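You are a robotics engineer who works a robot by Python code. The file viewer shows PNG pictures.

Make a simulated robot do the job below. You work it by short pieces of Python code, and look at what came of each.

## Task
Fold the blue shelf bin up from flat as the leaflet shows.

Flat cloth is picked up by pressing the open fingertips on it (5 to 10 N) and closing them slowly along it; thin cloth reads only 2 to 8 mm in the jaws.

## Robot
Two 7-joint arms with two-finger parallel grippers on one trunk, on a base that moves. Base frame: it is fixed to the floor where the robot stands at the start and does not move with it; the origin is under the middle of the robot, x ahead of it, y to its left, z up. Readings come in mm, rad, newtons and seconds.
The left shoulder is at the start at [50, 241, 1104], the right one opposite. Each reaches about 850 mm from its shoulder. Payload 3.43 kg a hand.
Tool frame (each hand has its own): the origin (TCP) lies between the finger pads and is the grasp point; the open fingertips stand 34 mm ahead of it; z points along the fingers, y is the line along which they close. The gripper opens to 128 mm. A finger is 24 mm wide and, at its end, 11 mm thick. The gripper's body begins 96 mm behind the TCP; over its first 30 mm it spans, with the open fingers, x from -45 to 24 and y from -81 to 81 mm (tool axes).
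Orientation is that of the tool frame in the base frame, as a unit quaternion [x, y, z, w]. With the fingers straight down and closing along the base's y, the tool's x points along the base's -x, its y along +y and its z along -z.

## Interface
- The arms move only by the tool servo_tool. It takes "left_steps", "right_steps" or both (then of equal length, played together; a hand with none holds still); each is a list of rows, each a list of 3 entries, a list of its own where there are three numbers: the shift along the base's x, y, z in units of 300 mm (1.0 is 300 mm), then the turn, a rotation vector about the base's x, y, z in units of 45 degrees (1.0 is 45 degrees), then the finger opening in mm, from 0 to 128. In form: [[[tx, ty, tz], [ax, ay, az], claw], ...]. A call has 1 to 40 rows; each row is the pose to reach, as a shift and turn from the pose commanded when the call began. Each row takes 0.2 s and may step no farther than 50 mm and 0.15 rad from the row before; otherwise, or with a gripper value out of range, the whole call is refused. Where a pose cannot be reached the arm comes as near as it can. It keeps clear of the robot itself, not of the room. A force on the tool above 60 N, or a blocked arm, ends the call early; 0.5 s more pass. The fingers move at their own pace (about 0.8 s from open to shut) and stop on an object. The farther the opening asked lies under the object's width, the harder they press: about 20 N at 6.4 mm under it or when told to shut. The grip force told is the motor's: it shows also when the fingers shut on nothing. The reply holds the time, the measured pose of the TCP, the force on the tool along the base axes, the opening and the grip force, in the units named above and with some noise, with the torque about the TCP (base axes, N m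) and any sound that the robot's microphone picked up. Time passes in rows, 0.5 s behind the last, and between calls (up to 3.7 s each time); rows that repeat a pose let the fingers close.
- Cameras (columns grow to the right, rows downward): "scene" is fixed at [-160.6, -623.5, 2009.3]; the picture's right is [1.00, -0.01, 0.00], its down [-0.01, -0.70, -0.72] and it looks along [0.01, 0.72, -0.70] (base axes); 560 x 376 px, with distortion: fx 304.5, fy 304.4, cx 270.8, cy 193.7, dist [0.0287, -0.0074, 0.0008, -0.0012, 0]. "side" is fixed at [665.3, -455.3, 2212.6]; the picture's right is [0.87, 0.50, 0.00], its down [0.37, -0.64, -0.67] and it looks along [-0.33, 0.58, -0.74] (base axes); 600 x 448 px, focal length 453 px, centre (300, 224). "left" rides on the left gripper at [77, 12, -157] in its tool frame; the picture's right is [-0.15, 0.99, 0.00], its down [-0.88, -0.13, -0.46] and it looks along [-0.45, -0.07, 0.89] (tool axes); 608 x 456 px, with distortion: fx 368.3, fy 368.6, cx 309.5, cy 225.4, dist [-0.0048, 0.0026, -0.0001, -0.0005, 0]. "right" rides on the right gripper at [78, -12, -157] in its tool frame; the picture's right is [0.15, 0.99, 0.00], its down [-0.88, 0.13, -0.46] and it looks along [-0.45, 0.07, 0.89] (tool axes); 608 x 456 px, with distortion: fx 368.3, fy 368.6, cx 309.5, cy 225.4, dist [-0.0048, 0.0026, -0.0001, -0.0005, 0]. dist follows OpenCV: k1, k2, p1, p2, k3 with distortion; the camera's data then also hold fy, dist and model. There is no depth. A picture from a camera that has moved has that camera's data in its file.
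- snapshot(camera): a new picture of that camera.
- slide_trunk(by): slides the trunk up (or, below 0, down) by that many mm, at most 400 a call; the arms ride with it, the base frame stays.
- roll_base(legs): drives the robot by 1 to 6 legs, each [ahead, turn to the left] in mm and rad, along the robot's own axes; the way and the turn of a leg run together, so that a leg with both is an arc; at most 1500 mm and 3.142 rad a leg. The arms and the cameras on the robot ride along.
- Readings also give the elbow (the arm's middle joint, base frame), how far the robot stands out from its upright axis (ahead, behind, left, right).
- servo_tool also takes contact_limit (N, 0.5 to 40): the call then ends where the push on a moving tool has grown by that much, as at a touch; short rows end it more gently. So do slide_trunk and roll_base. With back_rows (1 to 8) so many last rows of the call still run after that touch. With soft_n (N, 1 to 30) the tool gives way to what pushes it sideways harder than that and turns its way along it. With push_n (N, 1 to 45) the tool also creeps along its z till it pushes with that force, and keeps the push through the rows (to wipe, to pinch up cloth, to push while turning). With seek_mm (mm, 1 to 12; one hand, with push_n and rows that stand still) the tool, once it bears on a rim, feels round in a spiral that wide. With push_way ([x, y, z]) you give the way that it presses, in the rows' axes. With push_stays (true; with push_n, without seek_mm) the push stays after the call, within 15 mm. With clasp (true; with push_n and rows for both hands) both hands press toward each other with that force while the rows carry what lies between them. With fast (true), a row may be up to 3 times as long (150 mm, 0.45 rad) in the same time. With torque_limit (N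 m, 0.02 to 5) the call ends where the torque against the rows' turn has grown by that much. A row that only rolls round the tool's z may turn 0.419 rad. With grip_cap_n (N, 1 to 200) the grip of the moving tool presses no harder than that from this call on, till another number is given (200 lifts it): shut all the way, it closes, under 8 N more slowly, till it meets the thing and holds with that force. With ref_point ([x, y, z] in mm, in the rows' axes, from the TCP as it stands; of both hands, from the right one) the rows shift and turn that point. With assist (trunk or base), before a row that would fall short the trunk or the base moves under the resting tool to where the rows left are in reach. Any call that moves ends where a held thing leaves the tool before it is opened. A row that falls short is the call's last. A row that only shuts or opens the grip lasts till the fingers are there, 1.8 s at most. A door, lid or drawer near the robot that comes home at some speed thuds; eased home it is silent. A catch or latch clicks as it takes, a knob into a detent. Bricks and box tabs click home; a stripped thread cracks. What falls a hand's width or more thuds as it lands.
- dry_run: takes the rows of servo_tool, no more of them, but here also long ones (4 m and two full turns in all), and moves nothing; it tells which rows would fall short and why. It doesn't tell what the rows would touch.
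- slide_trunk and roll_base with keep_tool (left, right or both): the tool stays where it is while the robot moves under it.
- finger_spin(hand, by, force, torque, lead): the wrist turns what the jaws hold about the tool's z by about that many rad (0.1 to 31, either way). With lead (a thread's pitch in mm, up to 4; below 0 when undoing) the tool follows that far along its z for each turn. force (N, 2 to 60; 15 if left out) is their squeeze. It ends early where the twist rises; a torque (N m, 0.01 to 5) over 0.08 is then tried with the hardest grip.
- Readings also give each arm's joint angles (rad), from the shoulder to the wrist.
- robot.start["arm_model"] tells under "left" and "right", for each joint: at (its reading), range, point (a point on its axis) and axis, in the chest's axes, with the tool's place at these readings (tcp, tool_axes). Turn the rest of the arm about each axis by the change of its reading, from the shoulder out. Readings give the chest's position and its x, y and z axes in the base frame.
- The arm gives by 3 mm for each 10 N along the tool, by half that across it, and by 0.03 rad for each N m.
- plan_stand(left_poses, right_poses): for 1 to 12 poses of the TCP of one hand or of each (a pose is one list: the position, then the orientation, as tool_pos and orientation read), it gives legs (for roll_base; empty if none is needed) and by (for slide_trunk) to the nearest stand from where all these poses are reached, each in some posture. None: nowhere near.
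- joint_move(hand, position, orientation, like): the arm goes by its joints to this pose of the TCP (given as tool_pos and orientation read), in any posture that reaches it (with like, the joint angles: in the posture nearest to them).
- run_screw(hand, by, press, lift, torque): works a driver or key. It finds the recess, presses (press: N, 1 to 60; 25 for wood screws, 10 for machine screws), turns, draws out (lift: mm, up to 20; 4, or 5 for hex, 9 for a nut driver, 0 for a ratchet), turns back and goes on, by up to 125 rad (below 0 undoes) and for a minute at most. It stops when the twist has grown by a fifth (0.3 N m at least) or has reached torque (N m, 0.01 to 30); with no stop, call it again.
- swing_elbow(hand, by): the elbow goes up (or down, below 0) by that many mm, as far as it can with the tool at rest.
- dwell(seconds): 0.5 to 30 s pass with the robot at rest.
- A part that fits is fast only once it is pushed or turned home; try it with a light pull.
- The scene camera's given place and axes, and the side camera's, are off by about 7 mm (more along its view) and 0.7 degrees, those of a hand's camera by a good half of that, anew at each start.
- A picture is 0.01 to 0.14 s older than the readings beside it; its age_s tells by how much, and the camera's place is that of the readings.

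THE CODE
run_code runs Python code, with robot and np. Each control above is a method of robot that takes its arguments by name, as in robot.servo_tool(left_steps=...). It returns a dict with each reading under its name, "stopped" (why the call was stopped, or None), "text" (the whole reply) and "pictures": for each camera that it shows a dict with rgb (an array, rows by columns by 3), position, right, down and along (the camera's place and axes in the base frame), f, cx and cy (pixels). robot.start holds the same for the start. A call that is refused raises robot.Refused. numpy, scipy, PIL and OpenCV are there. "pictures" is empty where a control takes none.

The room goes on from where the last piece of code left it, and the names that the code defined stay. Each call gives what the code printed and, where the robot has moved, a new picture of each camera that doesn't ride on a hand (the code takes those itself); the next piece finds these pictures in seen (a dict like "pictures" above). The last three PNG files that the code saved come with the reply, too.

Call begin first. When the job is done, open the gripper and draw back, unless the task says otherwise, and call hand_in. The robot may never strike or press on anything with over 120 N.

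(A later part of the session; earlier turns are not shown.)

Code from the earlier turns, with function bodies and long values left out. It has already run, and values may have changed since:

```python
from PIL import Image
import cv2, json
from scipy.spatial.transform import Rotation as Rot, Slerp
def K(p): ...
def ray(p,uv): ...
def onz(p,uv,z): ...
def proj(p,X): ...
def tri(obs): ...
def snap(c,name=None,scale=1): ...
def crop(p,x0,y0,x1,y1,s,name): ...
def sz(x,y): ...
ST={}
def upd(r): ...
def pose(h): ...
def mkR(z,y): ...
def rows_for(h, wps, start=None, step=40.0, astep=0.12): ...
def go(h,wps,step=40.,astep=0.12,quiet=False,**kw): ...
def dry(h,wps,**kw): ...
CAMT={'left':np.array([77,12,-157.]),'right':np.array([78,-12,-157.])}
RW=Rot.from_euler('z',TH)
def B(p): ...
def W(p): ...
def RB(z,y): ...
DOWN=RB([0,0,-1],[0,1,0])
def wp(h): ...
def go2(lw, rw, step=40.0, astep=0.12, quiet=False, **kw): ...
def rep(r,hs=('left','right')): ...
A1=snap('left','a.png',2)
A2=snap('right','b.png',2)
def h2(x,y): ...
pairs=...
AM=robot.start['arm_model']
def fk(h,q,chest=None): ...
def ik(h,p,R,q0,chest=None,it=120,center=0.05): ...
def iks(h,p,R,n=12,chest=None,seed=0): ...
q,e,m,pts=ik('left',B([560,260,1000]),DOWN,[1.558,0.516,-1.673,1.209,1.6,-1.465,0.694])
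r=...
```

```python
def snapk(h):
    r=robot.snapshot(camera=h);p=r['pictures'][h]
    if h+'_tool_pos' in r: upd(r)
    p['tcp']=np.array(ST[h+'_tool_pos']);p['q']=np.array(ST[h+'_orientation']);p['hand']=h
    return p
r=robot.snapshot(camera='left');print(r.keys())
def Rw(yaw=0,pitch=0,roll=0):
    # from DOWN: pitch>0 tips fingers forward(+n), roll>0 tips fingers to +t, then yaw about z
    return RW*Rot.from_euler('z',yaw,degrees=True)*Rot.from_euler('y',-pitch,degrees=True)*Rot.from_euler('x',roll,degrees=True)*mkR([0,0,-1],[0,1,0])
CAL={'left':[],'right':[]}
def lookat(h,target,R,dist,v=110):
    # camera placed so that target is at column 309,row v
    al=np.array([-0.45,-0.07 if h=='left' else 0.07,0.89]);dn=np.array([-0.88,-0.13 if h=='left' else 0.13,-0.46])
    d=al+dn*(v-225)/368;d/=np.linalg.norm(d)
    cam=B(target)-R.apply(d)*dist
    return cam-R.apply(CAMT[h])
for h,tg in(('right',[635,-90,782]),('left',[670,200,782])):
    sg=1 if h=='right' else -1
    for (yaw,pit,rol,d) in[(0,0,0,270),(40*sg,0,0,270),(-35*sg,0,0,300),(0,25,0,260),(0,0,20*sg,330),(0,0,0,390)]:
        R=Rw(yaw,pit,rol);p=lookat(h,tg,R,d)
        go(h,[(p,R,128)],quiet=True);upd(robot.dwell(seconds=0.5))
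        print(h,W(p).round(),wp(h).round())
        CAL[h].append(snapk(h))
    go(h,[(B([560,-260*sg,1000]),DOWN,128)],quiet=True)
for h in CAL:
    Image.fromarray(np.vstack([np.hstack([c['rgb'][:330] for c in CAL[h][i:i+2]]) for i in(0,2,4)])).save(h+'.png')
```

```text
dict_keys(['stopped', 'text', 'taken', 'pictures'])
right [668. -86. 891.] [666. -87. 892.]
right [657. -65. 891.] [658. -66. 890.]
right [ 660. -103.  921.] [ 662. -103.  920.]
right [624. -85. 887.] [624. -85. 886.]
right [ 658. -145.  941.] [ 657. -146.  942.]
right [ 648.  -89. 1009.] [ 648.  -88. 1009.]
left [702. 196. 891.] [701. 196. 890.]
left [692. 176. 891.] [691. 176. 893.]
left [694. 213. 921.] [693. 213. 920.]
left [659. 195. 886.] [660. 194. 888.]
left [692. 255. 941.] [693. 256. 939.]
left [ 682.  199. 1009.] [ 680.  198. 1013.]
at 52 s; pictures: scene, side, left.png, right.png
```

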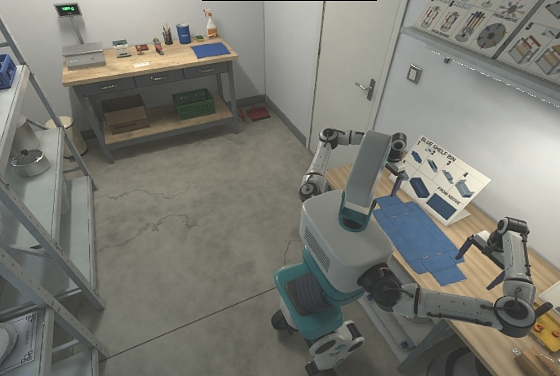

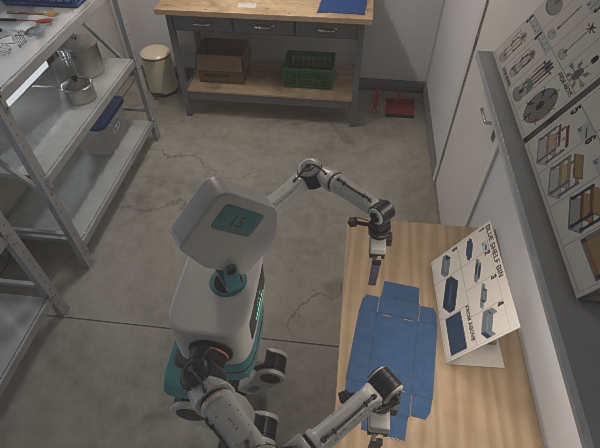

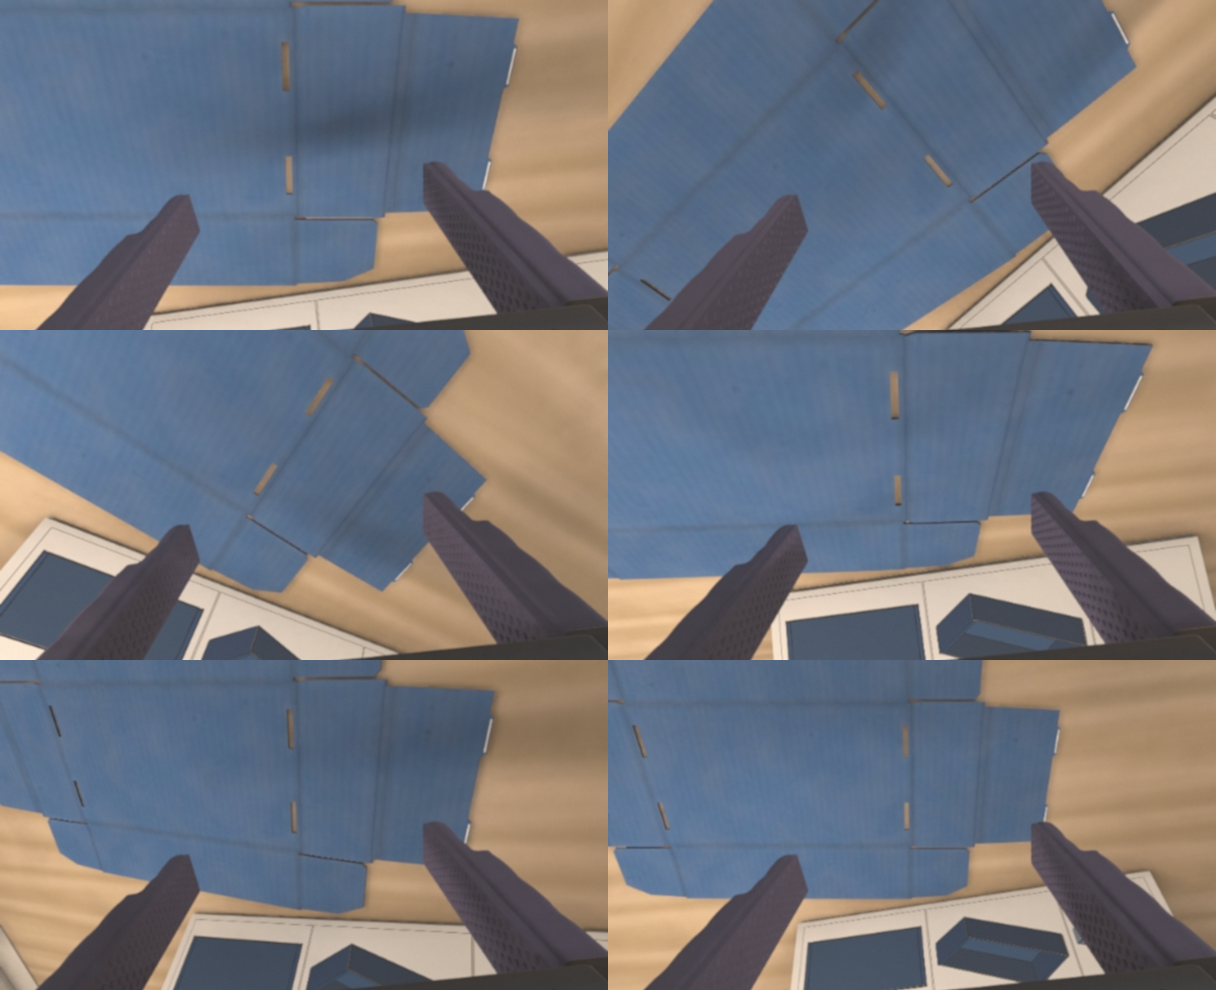

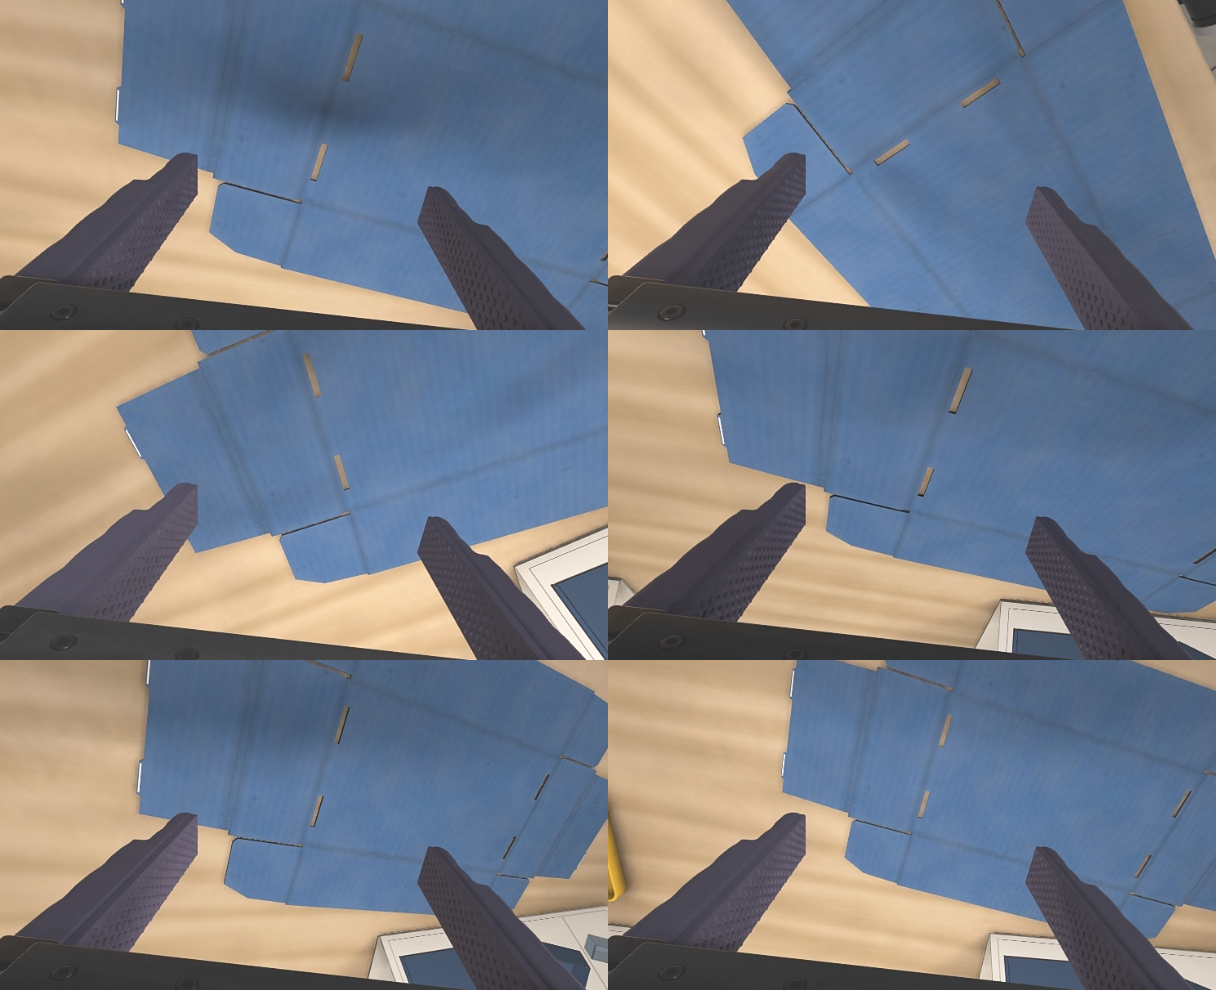

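```python
from scipy.optimize import least_squares
from scipy import ndimage as ndi
X0={'Rn':[597.4,-68.7,783],'Rf':[671.2,-79.4,783],'Ln':[633.9,190.2,783],'Lf':[707.8,179.5,783]}
def findslot(p,X):
    uv=proj(p,B(X))[0]
    if not(15<uv[0]<593 and 15<uv[1]<260): return None
    im=p['rgb'].astype(float);bl=(im[...,2]-im[...,0])/(im.sum(2)+1)
    m=bl<0.13
    lab,n=ndi.label(m,np.ones((3,3)));best=None
    for i in range(1,n+1):
        ys,xs=np.nonzero(lab==i)
        if 40<len(ys)<700:
            c=np.array([xs.mean(),ys.mean()]);d=np.linalg.norm(c-uv)
            if d<16 and(best is None or d<best[0]):best=(d,c)
    return None if best is None else best[1]
A1['hand']='left';A2['hand']='right'
OBS=[]
for h in CAL:
    for p in CAL[h]+[A1 if h=='left' else A2]:
        for k,X in X0.items():
            c=findslot(p,X)
            if c is not None: OBS.append((p,k,c))
print(len(OBS))
def corr(p,x):
    M=np.stack([p['right'],p['down'],p['along']],1);U,_,Vt=np.linalg.svd(M);M=U@Vt
    M2=M@Rot.from_rotvec(x[3:6]).as_matrix();q=dict(p)
    q['position']=np.array(p['position'])+M@x[:3];q['right'],q['down'],q['along']=M2.T
    return q
ks=list(X0)
def res(x):
    r=[]
    for p,k,c in OBS:
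        cx=x[:6] if p['hand']=='left' else x[6:12]
        i=ks.index(k);r+=list(proj(corr(p,cx),B([x[12+2*i],x[13+2*i],x[20]]))[0]-c)
    r+=list(x[:3]/3)+list(x[6:9]/3)+list(x[3:6]/0.006)+list(x[9:12]/0.006)
    return np.array(r)
x0=np.r_[np.zeros(12),np.array([X0[k][:2] for k in ks]).ravel(),783]
s=least_squares(res,x0,x_scale=np.r_[[1]*3,[.003]*3,[1]*3,[.003]*3,[1]*9]);print(s.x,np.sqrt(np.mean(res(x0)**2)),np.sqrt(np.mean(s.fun**2)))
CC={'left':s.x[:6],'right':s.x[6:12]}
def ortho(p,z,n0,n1,t0,t1,s=2):
    # image: up = +n, left = +t
    nn=n1-(np.arange(int((n1-n0)*s))+.5)/s;tt=t1-(np.arange(int((t1-t0)*s))+.5)/s
    N,T=np.meshgrid(nn,tt,indexing='ij');X=RW.apply(np.stack([N.ravel(),T.ravel(),np.full(N.size,z)],1))-p['position']
    c=np.stack([X@p['right'],X@p['down'],X@p['along']],1);x=c[:,0]/c[:,2];y=c[:,1]/c[:,2]
    d=p.get('dist',np.zeros(5));r2=x*x+y*y;f=1+d[0]*r2+d[1]*r2*r2
    xd=x*f+2*d[2]*x*y+d[3]*(r2+2*x*x);yd=y*f+d[2]*(r2+2*y*y)+2*d[3]*x*y
    u=(xd*p['f']+p['cx']).reshape(N.shape).astype(np.float32);v=(yd*p.get('fy',p['f'])+p['cy']).reshape(N.shape).astype(np.float32)
    u[c[:,2].reshape(N.shape)<=0]=-10
    return cv2.remap(p['rgb'],u,v,cv2.INTER_CUBIC)
def grid(im,n0,n1,t0,t1,s=2,st=50):
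    im=im.copy()
    for n_ in range(int(np.ceil(n0/st))*st,int(n1)+1,st):
        for t_ in range(int(np.ceil(t0/st))*st,int(t1)+1,st):
            cv2.drawMarker(im,(int((t1-t_)*s),int((n1-n_)*s)),(255,255,0),cv2.MARKER_CROSS,7,1)
        cv2.putText(im,str(n_),(2,int((n1-n_)*s)+4),0,0.45,(255,0,0),1)
    for t_ in range(int(np.ceil(t0/st))*st,int(t1)+1,st): cv2.putText(im,str(t_),(int((t1-t_)*s)-12,12),0,0.45,(255,0,0),1)
    return im
def top(p,z,n0=440,n1=860,t0=-280,t1=400,s=2,name='top.png'):
    im=grid(ortho(p,z,n0,n1,t0,t1,s),n0,n1,t0,t1,s);Image.fromarray(im).save(name);return im
top(corr(A1,CC['left']),s.x[20],name='a.png');top(corr(A2,CC['right']),s.x[20],name='b.png');
```

```text
27
[ -1.49    6.145  -2.157   0.013   0.002   0.013  -3.715   1.202  -0.665  -0.007   0.008   0.004 600.62  -70.591 672.397 -80.905 634.209 192.752 709.869
 184.47  781.803] 3.08088325107844 1.5340893068345014
at 52 s; pictures: a.png, b.png
```

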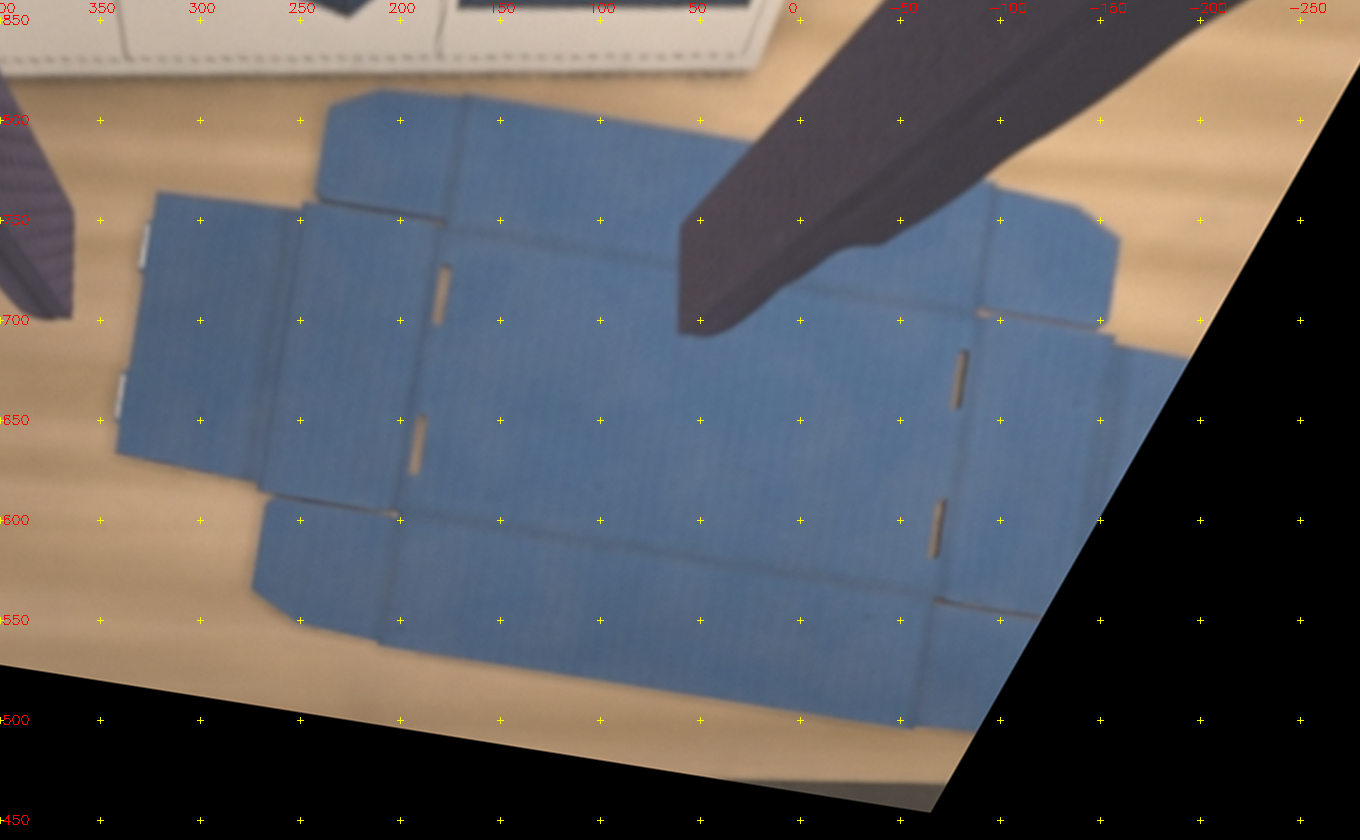

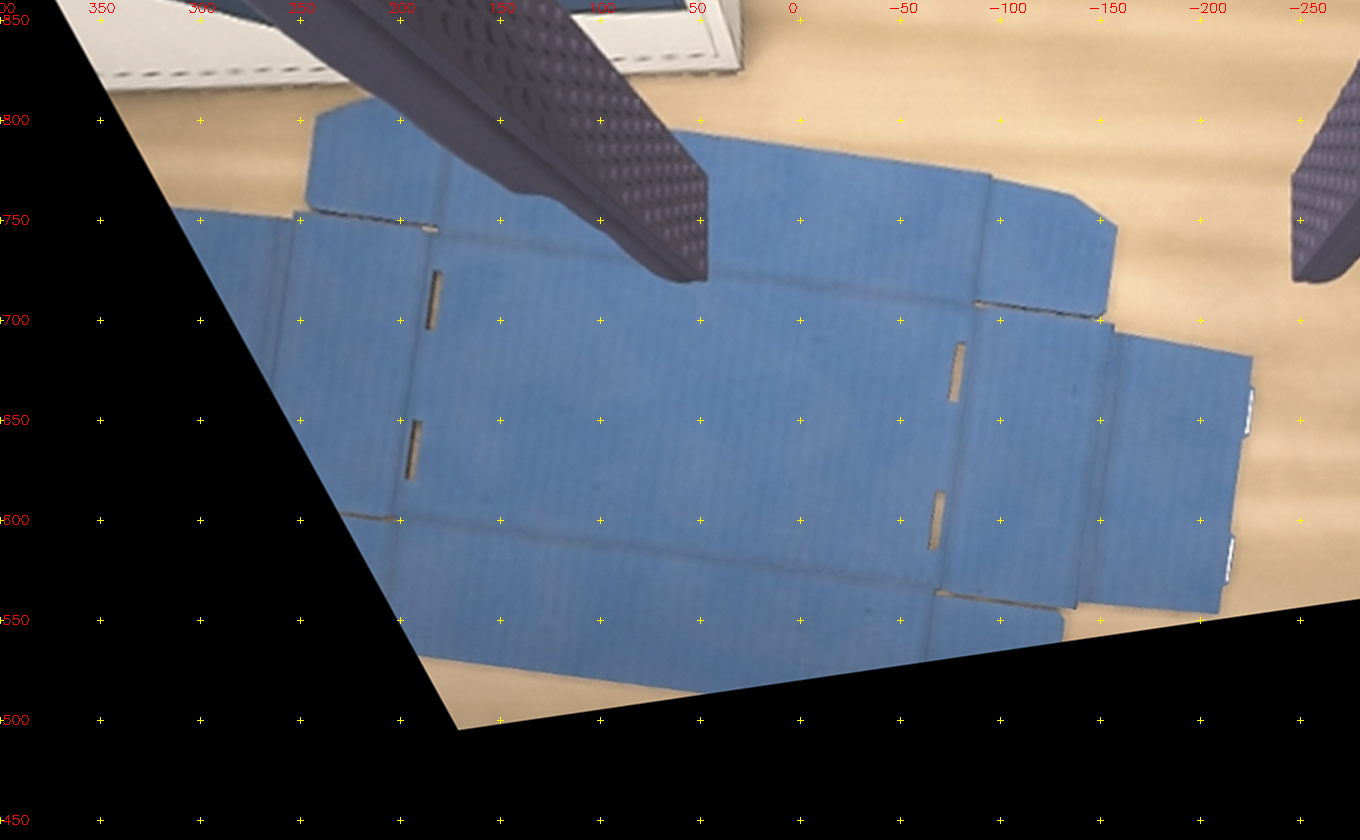

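```python
def sn(h,name=None,scale=2):
    p=snapk(h);p=corr(p,CC[h])
    if name: Image.fromarray(p['rgb'][:340]).resize((int(608*scale),int(340*scale)),Image.LANCZOS).save(name)
    return p
def touch(h,d,op,lim=3,step=3.,quiet=False):
    p,R=pose(h);return go(h,[(p+B(d),R,op)],step=step,contact_limit=lim,quiet=quiet)
go('right',[(B([600,-280,850]),DOWN,0)])
go('right',[(B([600,-280,830]),DOWN,0)])
touch('right',[0,0,-30],0,step=2.)
rep(upd(robot.dwell(seconds=1)),('right',))
P=sn('right','a.png')
go('right',[(B([600,-280,840]),DOWN,0),(B([620,-20,840]),DOWN,0),(B([620,-20,830]),DOWN,0)])
touch('right',[0,0,-30],0,step=2.)
rep(upd(robot.dwell(seconds=1)),('right',))
P=sn('right','b.png')
```

```text
t=53.3 stopped=None
 right: p=[ 596.  -279.1  852.9] z=[-0.01 -0.   -1.  ] y=[-0.01  1.   -0.  ] F=[ 0.1  0.1 -0.6] T=[-0.   -0.01  0.  ] op=0.0 g=15.8
t=54.0 stopped=None
 right: p=[ 602.7 -278.7  828. ] z=[ 0.01  0.01 -1.  ] y=[0.   1.   0.01] F=[0.9 0.  0.7] T=[-0.06  0.01 -0.01] op=0.0 g=15.6
t=56.4 stopped=stopped in row 10 (right hand): the force on the tool changed by as much as was asked; the commanded pose now lies on the row's line, as far along as the tool got
 right: p=[ 601.3 -279.6  814.4] z=[ 0.01  0.01 -1.  ] y=[0.   1.   0.01] F=[ 0.9 -0.5  0.5] T=[-0.02 -0.02  0.  ] op=0.0 g=15.6
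  | stopped in row 10 (right hand): the force on the tool changed by as much as was asked; the commanded pose now lies on the row's line, as far along as the tool got
t=57.4 stopped=None
 right: p=[ 601.3 -279.6  814.4] z=[ 0.01  0.01 -1.  ] y=[0.   1.   0.01] F=[-0.8  0.   0.7] T=[-0.01  0.02 -0.04] op=0.0 g=15.5
t=59.7 stopped=None
 right: p=[622.9 -20.3 828.7] z=[ 0. -0. -1.] y=[ 0.  1. -0.] F=[ 0.4 -0.2  0. ] T=[-0.03  0.03 -0.01] op=0.0 g=15.4
t=61.9 stopped=stopped in row 9 (right hand): the force on the tool changed by as much as was asked; the commanded pose now lies on the row's line, as far along as the tool got
 right: p=[621.1 -19.1 817.4] z=[ 0. -0. -1.] y=[ 0.  1. -0.] F=[-0.3  0.3  0.8] T=[-0.02  0.01 -0.01] op=0.0 g=16.1
  | stopped in row 9 (right hand): the force on the tool changed by as much as was asked; the commanded pose now lies on the row's line, as far along as the tool got
t=62.9 stopped=None
 right: p=[621.2 -19.1 817.4] z=[ 0. -0. -1.] y=[ 0.  1. -0.] F=[-0.3  0.6 -0.4] T=[ 0.02 -0.01  0.02] op=0.0 g=15.5
at 63 s; pictures: scene, side, a.png, b.png
```

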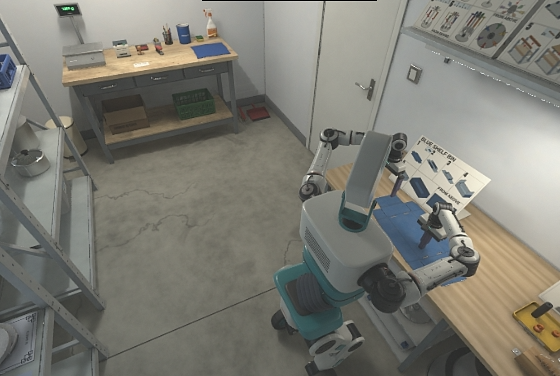

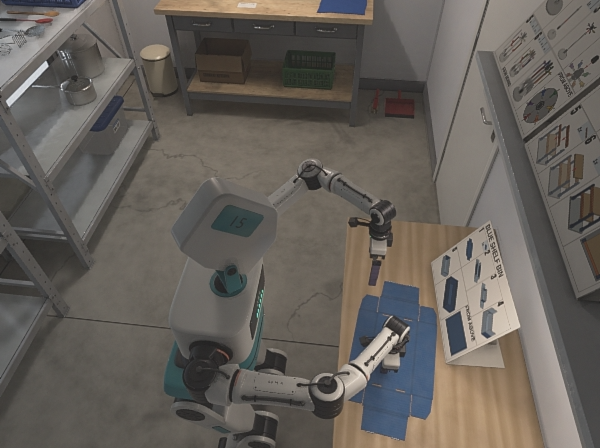

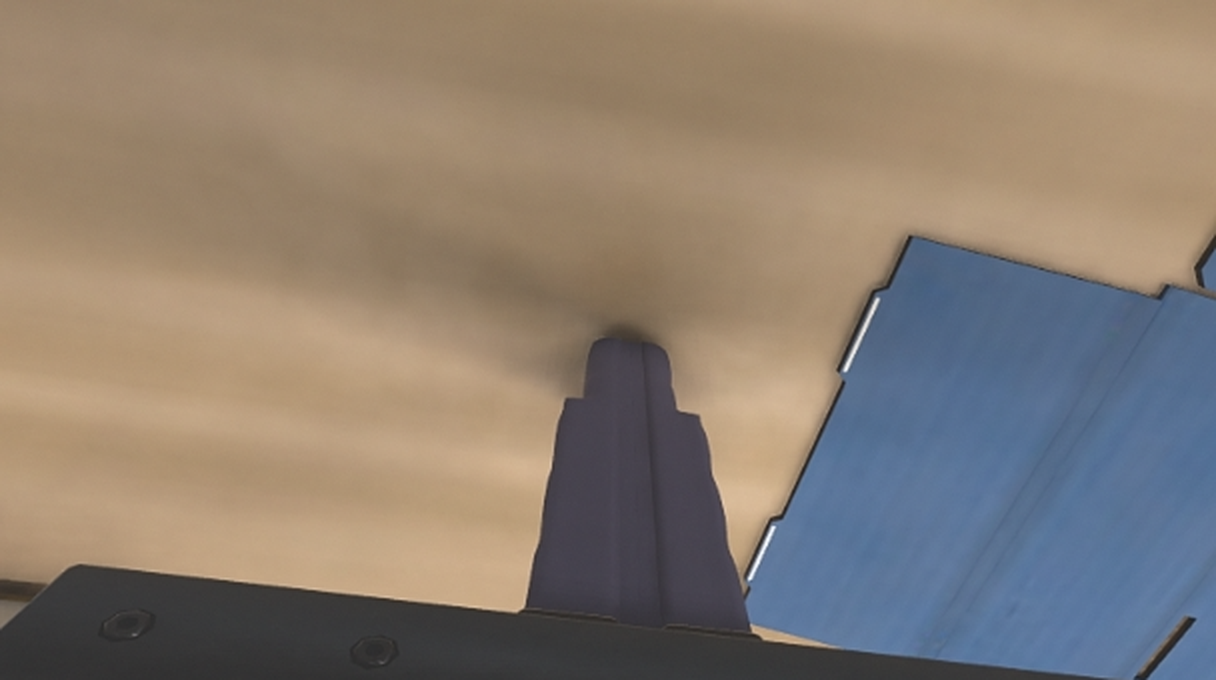

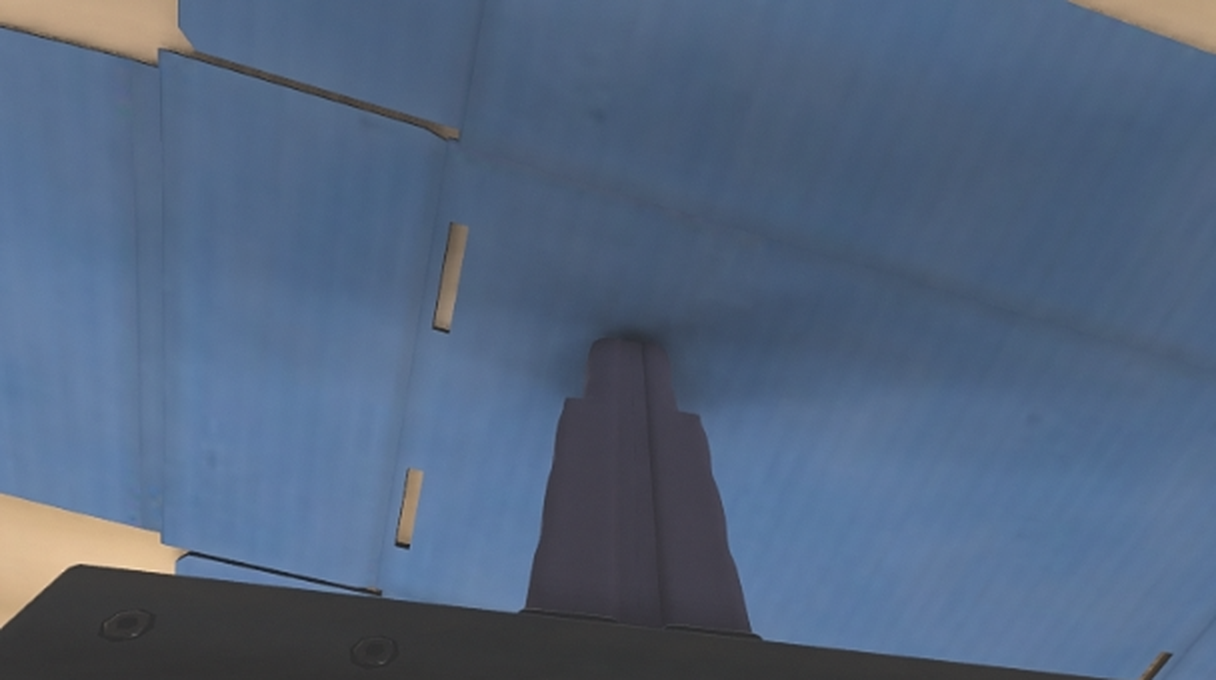

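```python
ZT=780.4
CMD={h:pose(h) for h in('left','right')}
OP={'left':128,'right':0}
def resync(h=None,wait=0.6):
    if wait: upd(robot.dwell(seconds=wait))
    for k in([h] if h else CMD): CMD[k]=pose(k)
def mv(left=None,right=None,step=40.,astep=0.12,quiet=False,dry=False,**kw):
    # waypoints: (pos in W, Rot(base), opening[, min rows])
    hs={h:w for h,w in(('left',left),('right',right)) if w is not None}
    m=max(len(w) for w in hs.values());assert all(len(w)==m for w in hs.values())
    cur={h:CMD[h] for h in hs};out={h:[] for h in hs}
    for i in range(m):
        n=1
        for h,w in hs.items():
            a=w[i];n=max(n,int(np.ceil(np.linalg.norm(B(a[0])-cur[h][0])/step-1e-6)),int(np.ceil((a[1]*cur[h][1].inv()).magnitude()/astep-1e-6)),a[3] if len(a)>3 else 1)
        for h,w in hs.items():
            a=w[i];out[h].append((B(a[0]),a[1],a[2],n));cur[h]=(B(a[0]),a[1])
    args={h+'_steps':rows_for(h,out[h],start=CMD[h],step=1e9,astep=1e9) for h in hs}
    if dry:
        r=robot.dry_run(**args);print(r['text']);return r
    r=upd(robot.servo_tool(**args,**kw))
    bad=r['stopped'] is not None or 'out of reach' in r['text'] or any(k in kw for k in('push_n','soft_n'))
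    for h in hs:
        OP[h]=hs[h][-1][2]
        CMD[h]=pose(h) if bad else cur[h]
    if not quiet or r['stopped'] or 'out of reach' in r['text']: rep(r,tuple(hs))
    return r
def cp(h): return W(CMD[h][0])
def cR(h): return CMD[h][1]
def rel(h,d,op=None,n=1,**kw):
    return mv(**{h:[(cp(h)+np.array(d,float),cR(h),OP[h] if op is None else op,n)]},**kw)
def still(s=0.6,hs=('left','right')):
    r=upd(robot.dwell(seconds=s));rep(r,hs);return r
mv(right=[([621,-19,840],DOWN,0),([620,-40,860],Rw(-0),50)])
R=Rw(0,0,0)
# left camera outside (+t side), looking inward
RL=Rw(-90,0,0);print((RW.inv()*RL).as_matrix())
RLv=Rw(-90,25,0)
p=W(lookat('left',[620,-30,835],RLv,300,v=130));print(p)
mv(left=[(p,RLv,128)],dry=True)
```

```text
t=63.9 stopped=None
 right: p=[620.6 -40.4 858.5] z=[-0. -0. -1.] y=[ 0.  1. -0.] F=[ 0.6 -1.2 -0.5] T=[0.02 0.01 0.02] op=50.3 g=0.0
[[-0.  1.  0.]
 [ 1.  0.  0.]
 [ 0.  0. -1.]]
[618.576  16.196 963.249]
every row is in reach
at 64 s; pictures: scene, side
```

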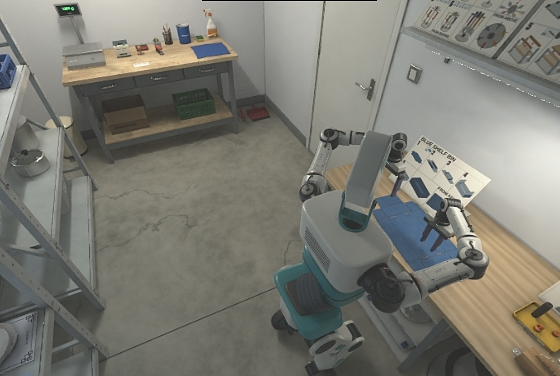

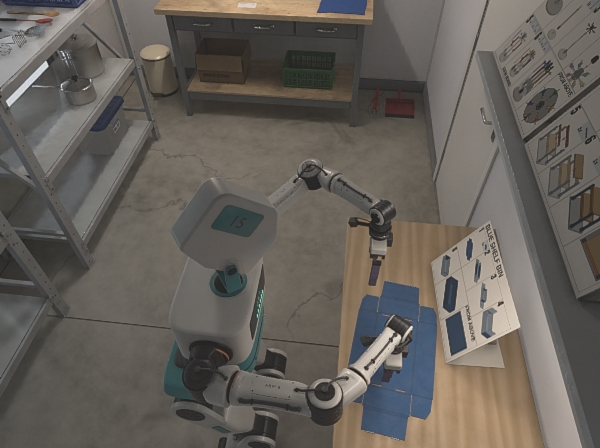

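```python
mv(right=[([620,-90,930],Rw(0),40)])
RLv=Rw(-90,50,0)
p=W(lookat('left',[620,-70,910],RLv,330,v=190));print(p)
mv(left=[([600,220,1000],Rw(-90,25),128),(p,RLv,128)]);still()
F1=sn('left')
mv(right=[([620,-80,930],Rw(90),40)]);still()
F2=sn('left')
Image.fromarray(np.hstack([F1['rgb'][::-1,::-1][130:380,180:430],F2['rgb'][::-1,::-1][130:380,180:430]])).resize((1500,750),Image.LANCZOS).save('a.png')
print(ST['left_joint angles'],ST['right_joint angles'])
```

```text
t=65.1 stopped=None
 right: p=[619.2 -91.2 929.9] z=[-0.01  0.   -1.  ] y=[0. 1. 0.] F=[-0.3 -0.9 -0.3] T=[-0.05  0.    0.  ] op=39.6 g=0.1
[626.931  72.521 973.043]
t=69.2 stopped=None
 left: p=[626.   70.9 971. ] z=[ 0.   -0.76 -0.65] y=[ 1.  0. -0.] F=[ 0.4  0.8 -0.1] T=[-0.   -0.03  0.02] op=128.2 g=0.0
t=69.8 stopped=None
 left: p=[625.5  70.8 971.1] z=[ 0.   -0.76 -0.65] y=[ 1.  0. -0.] F=[ 0.4 -0.5  0.2] T=[-0.03 -0.01  0.03] op=128.2 g=0.1
 right: p=[619.1 -90.5 929.4] z=[-0.01 -0.   -1.  ] y=[-0.  1. -0.] F=[-0.1  0.3 -0.3] T=[0.01 0.01 0.  ] op=39.6 g=0.1
t=72.9 stopped=None
 right: p=[619.8 -78.8 930.6] z=[-0.   -0.01 -1.  ] y=[-1.   -0.01  0.  ] F=[ 0.4 -0.4  0.1] T=[-0.02 -0.02  0.05] op=39.6 g=0.1
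t=73.5 stopped=None
 left: p=[625.6  71.  971.2] z=[ 0.   -0.76 -0.65] y=[ 1.  0. -0.] F=[ 0.3 -0.3 -0.1] T=[ 0.01  0.02 -0.05] op=128.2 g=0.0
 right: p=[619.8 -78.8 930.4] z=[-0.   -0.01 -1.  ] y=[-1. -0.  0.] F=[0.  0.1 0.5] T=[ 0.03 -0.    0.01] op=39.6 g=0.0
[1.52, 0.689, -1.431, 1.368, 2.224, -1.141, -1.018] [1.731, 0.278, -1.634, 1.22, 1.721, -1.611, -0.637]
at 74 s; pictures: scene, side, a.png
```

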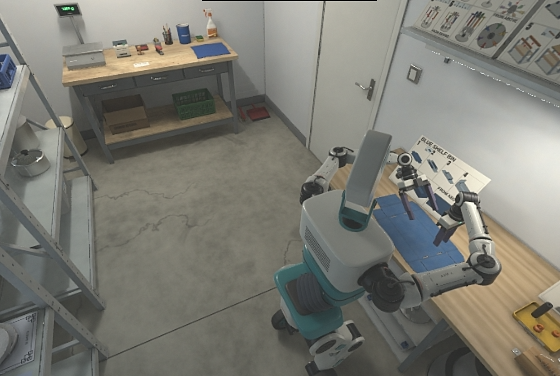

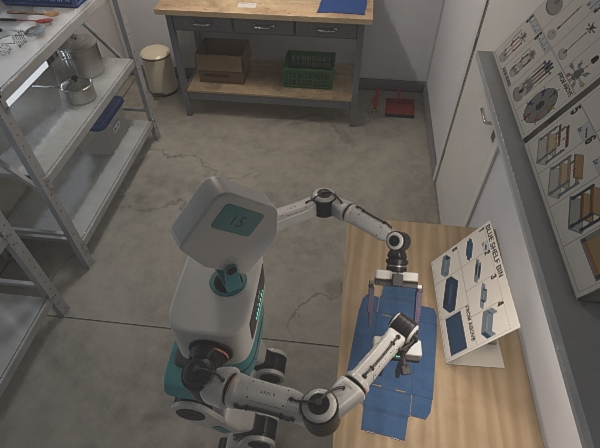

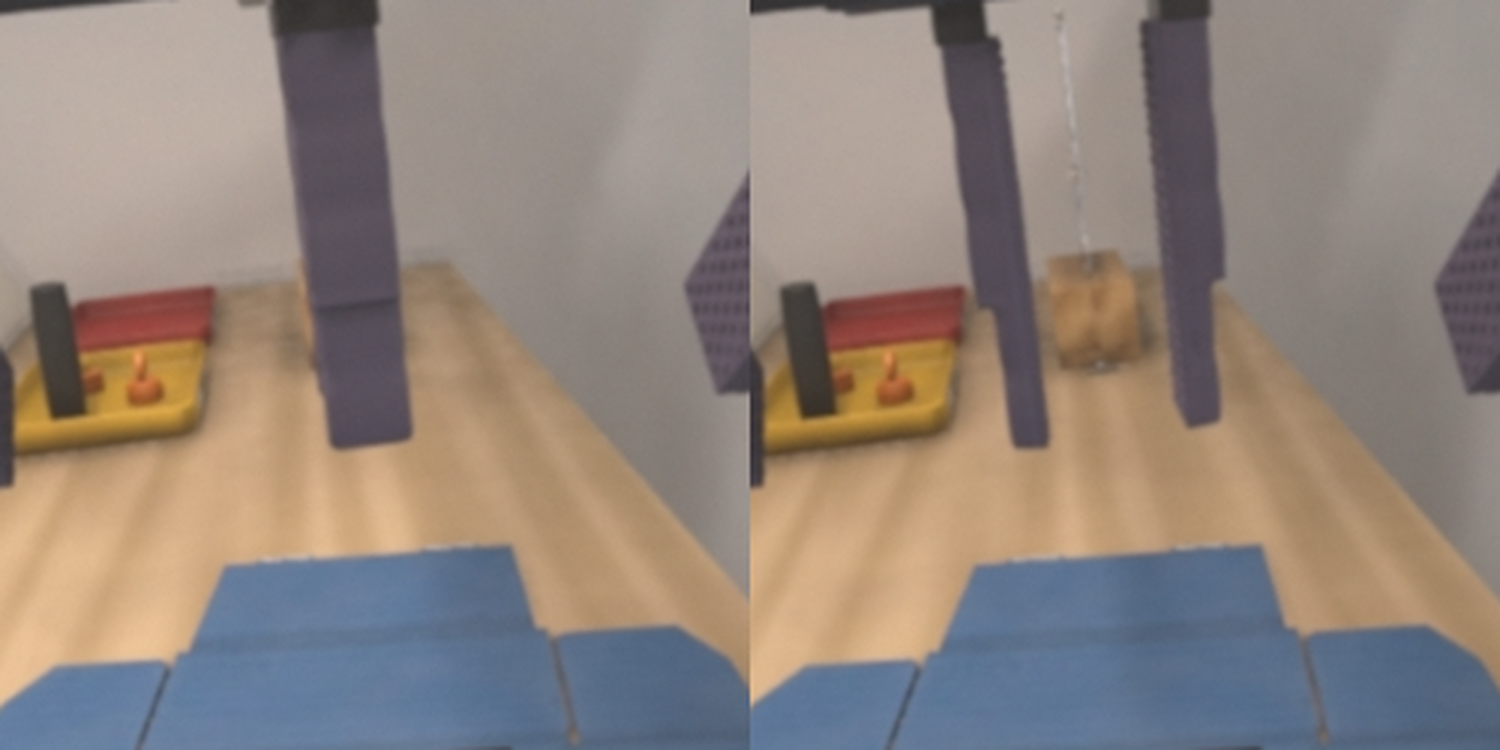

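```python
mv(right=[([600,-260,950],Rw(90),40)],left=[([630,150,980],Rw(-60,20),110)],quiet=True)
mv(left=[([654,56,900],Rw(-7.7),110),([654,56,826],Rw(-7.7),110,4)])
rel('left',[0,0,-16],step=2,contact_limit=3)
still(hs=('left',))
P=sn('left','a.png')
```

```text
t=78.5 stopped=None
 left: p=[652.9  55.9 826. ] z=[ 0.  0. -1.] y=[0.14 0.99 0.  ] F=[ 1.  -0.8  0.9] T=[ 0.01 -0.02 -0.02] op=110.1 g=0.0
t=80.4 stopped=stopped in row 7 (left hand): the force on the tool changed by as much as was asked; the commanded pose now lies on the row's line, as far along as the tool got
 left: p=[654.6  55.3 816.8] z=[ 0. -0. -1.] y=[ 0.14  0.99 -0.  ] F=[ 0.3 -0.3 -0.7] T=[-0.01  0.02 -0.04] op=110.1 g=0.1
  | stopped in row 7 (left hand): the force on the tool changed by as much as was asked; the commanded pose now lies on the row's line, as far along as the tool got
t=81.0 stopped=None
 left: p=[654.6  55.3 816.8] z=[ 0. -0. -1.] y=[ 0.14  0.99 -0.  ] F=[0.4 0.  0. ] T=[-0.01  0.03 -0.04] op=110.1 g=0.1
at 81 s; pictures: scene, side, a.png
```

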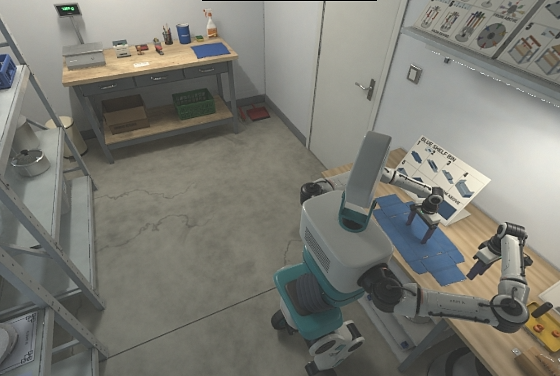

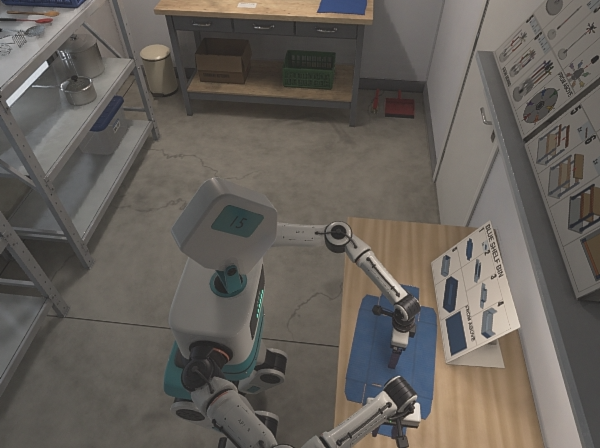

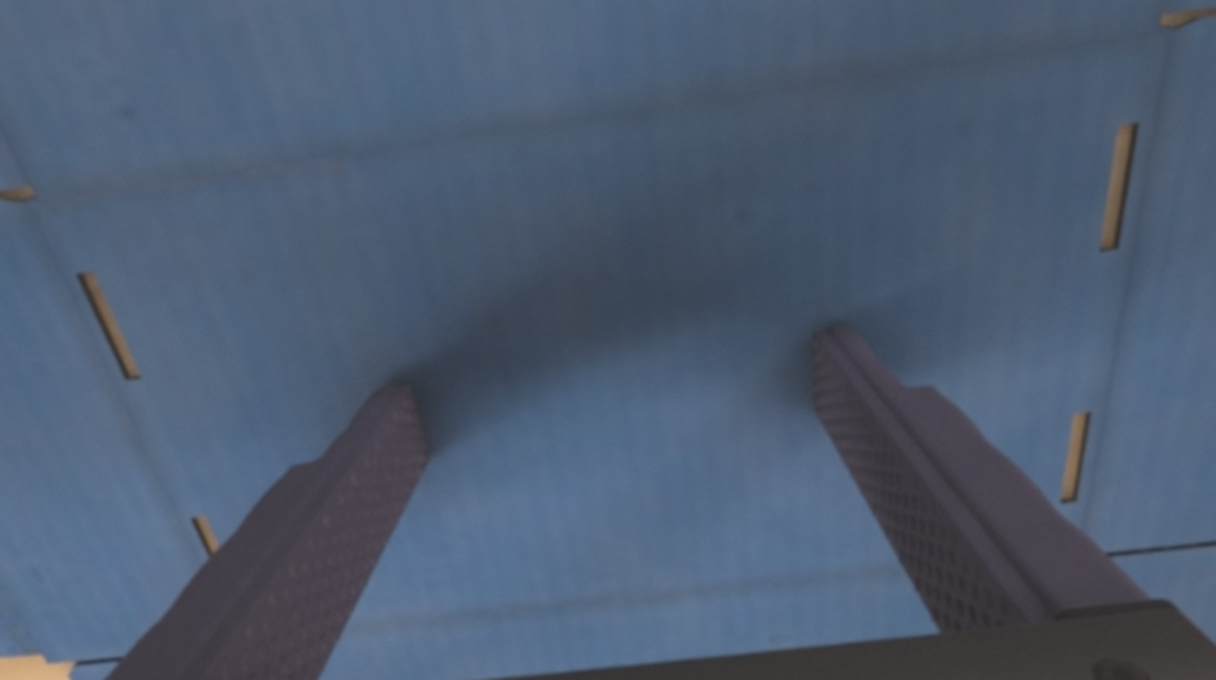

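```python
mv(left=[([654,56,814.3],Rw(-7.7),110,3)])
still(hs=('left',))
mv(left=[([590,0,814.3],Rw(0),110,14)])
still(hs=('left',))
P=sn('left','a.png');top(P,783.4,n0=420,n1=760,t0=-300,t1=300);
```

```text
t=81.7 stopped=None
 left: p=[654.6  54.9 817.1] z=[ 0.  0. -1.] y=[0.14 0.99 0.  ] F=[ 1.3 -1.   4.2] T=[ 0.08 -0.05  0.03] op=110.0 g=0.0
t=82.3 stopped=None
 left: p=[654.5  55.  817.1] z=[ 0.  0. -1.] y=[0.14 0.99 0.  ] F=[ 0.4 -1.4  3.7] T=[ 0.04 -0.03  0.01] op=109.7 g=0.0
t=85.5 stopped=None
 left: p=[589.6   0.9 816.3] z=[ 0.  0. -1.] y=[-0.  1.  0.] F=[2.4 2.3 7.9] T=[ 0.02 -0.06 -0.08] op=109.2 g=0.1
t=86.1 stopped=None
 left: p=[589.6   0.9 816.2] z=[ 0.  0. -1.] y=[-0.  1.  0.] F=[2.8 2.4 8.6] T=[ 0.06 -0.06  0.  ] op=109.2 g=0.1
at 86 s; pictures: scene, side, a.png, top.png
```

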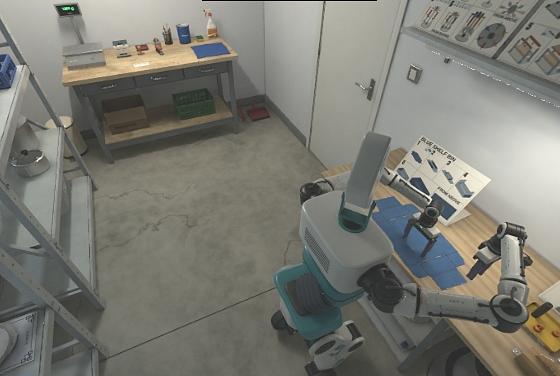

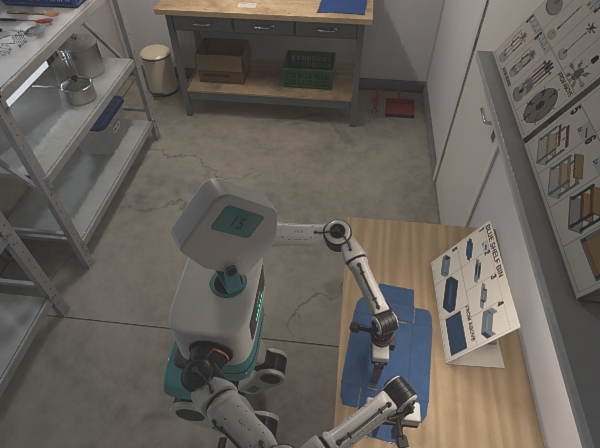

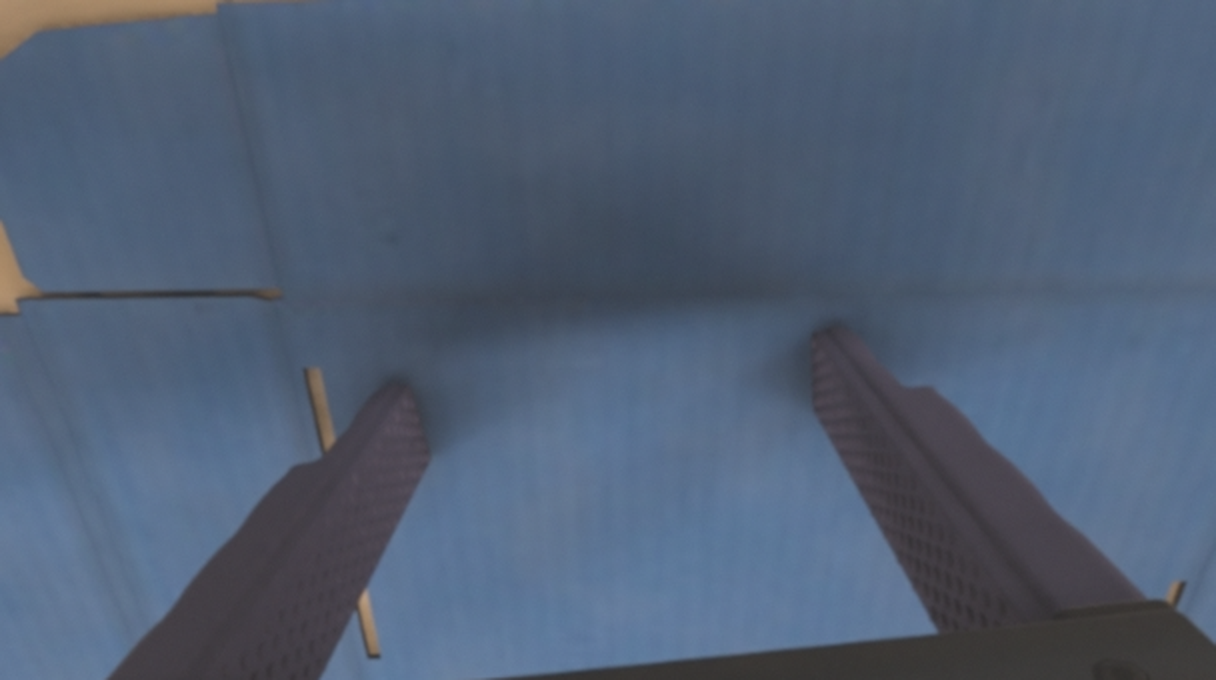

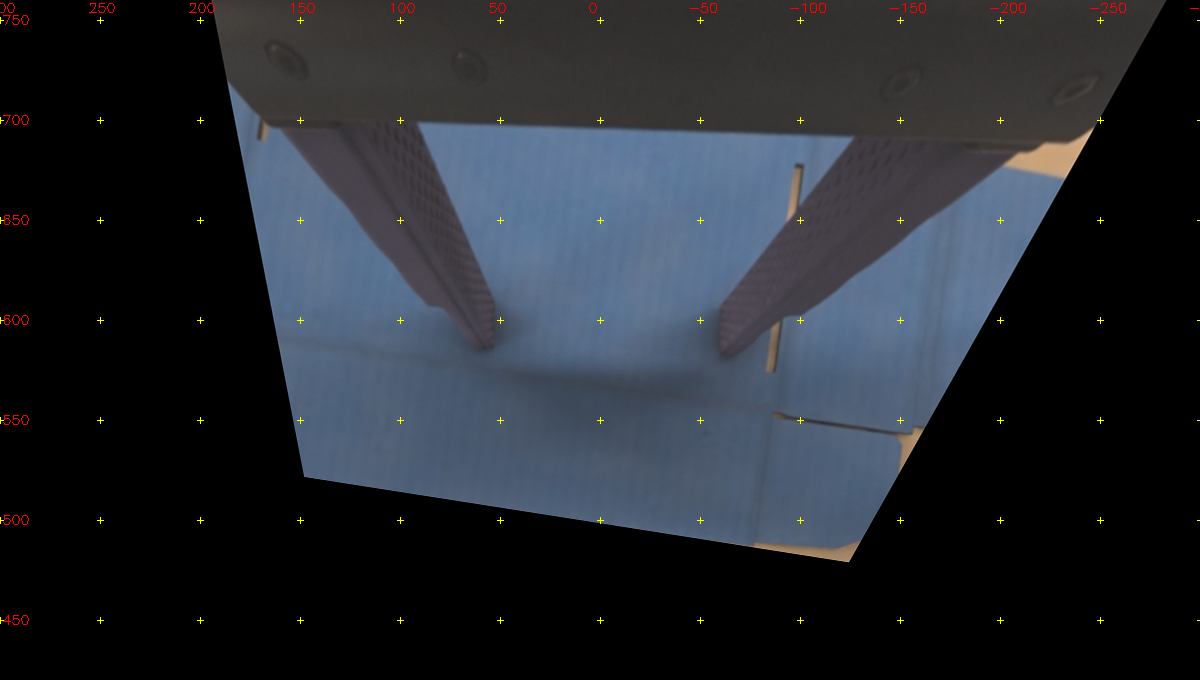

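```python
def F(h,s=0.6):
    r=upd(robot.dwell(seconds=s));return W(r[h+'_force'])
rel('left',[0,0,-1.5],quiet=True)
for i in range(10):
    rel('left',[0,1.5,0],quiet=True);f=F('left');print(wp('left').round(1),f.round(1),round(np.hypot(f[0],f[1])/f[2],2))
P=sn('left');top(P,783.4,n0=420,n1=760,t0=-300,t1=300);
```

```text
[589.6   0.9 816.2] [ 0.8  0.4 10. ] 0.09
[589.5   0.9 816.2] [ 1.4 -4.  10.9] 0.39
[589.3   1.5 817.4] [ 2.2 -4.9  9. ] 0.6
[588.9   2.9 817.9] [ 0.3 -2.2  9.5] 0.24
[590.1   4.5 816. ] [ 0.2 -3.4 12.2] 0.27
[589.1   4.8 816.6] [-0.2 -5.5  9.8] 0.56
[587.8   8.4 816.2] [-0.1 -5.  10.6] 0.47
[588.7   9.8 816.8] [-0.7 -4.8 12.4] 0.39
[588.5  11.3 816.7] [-1.1 -3.5  9.6] 0.39
[587.2  12.7 817.5] [-1.3 -3.7  9.7] 0.4
at 97 s; pictures: scene, side, top.png
```

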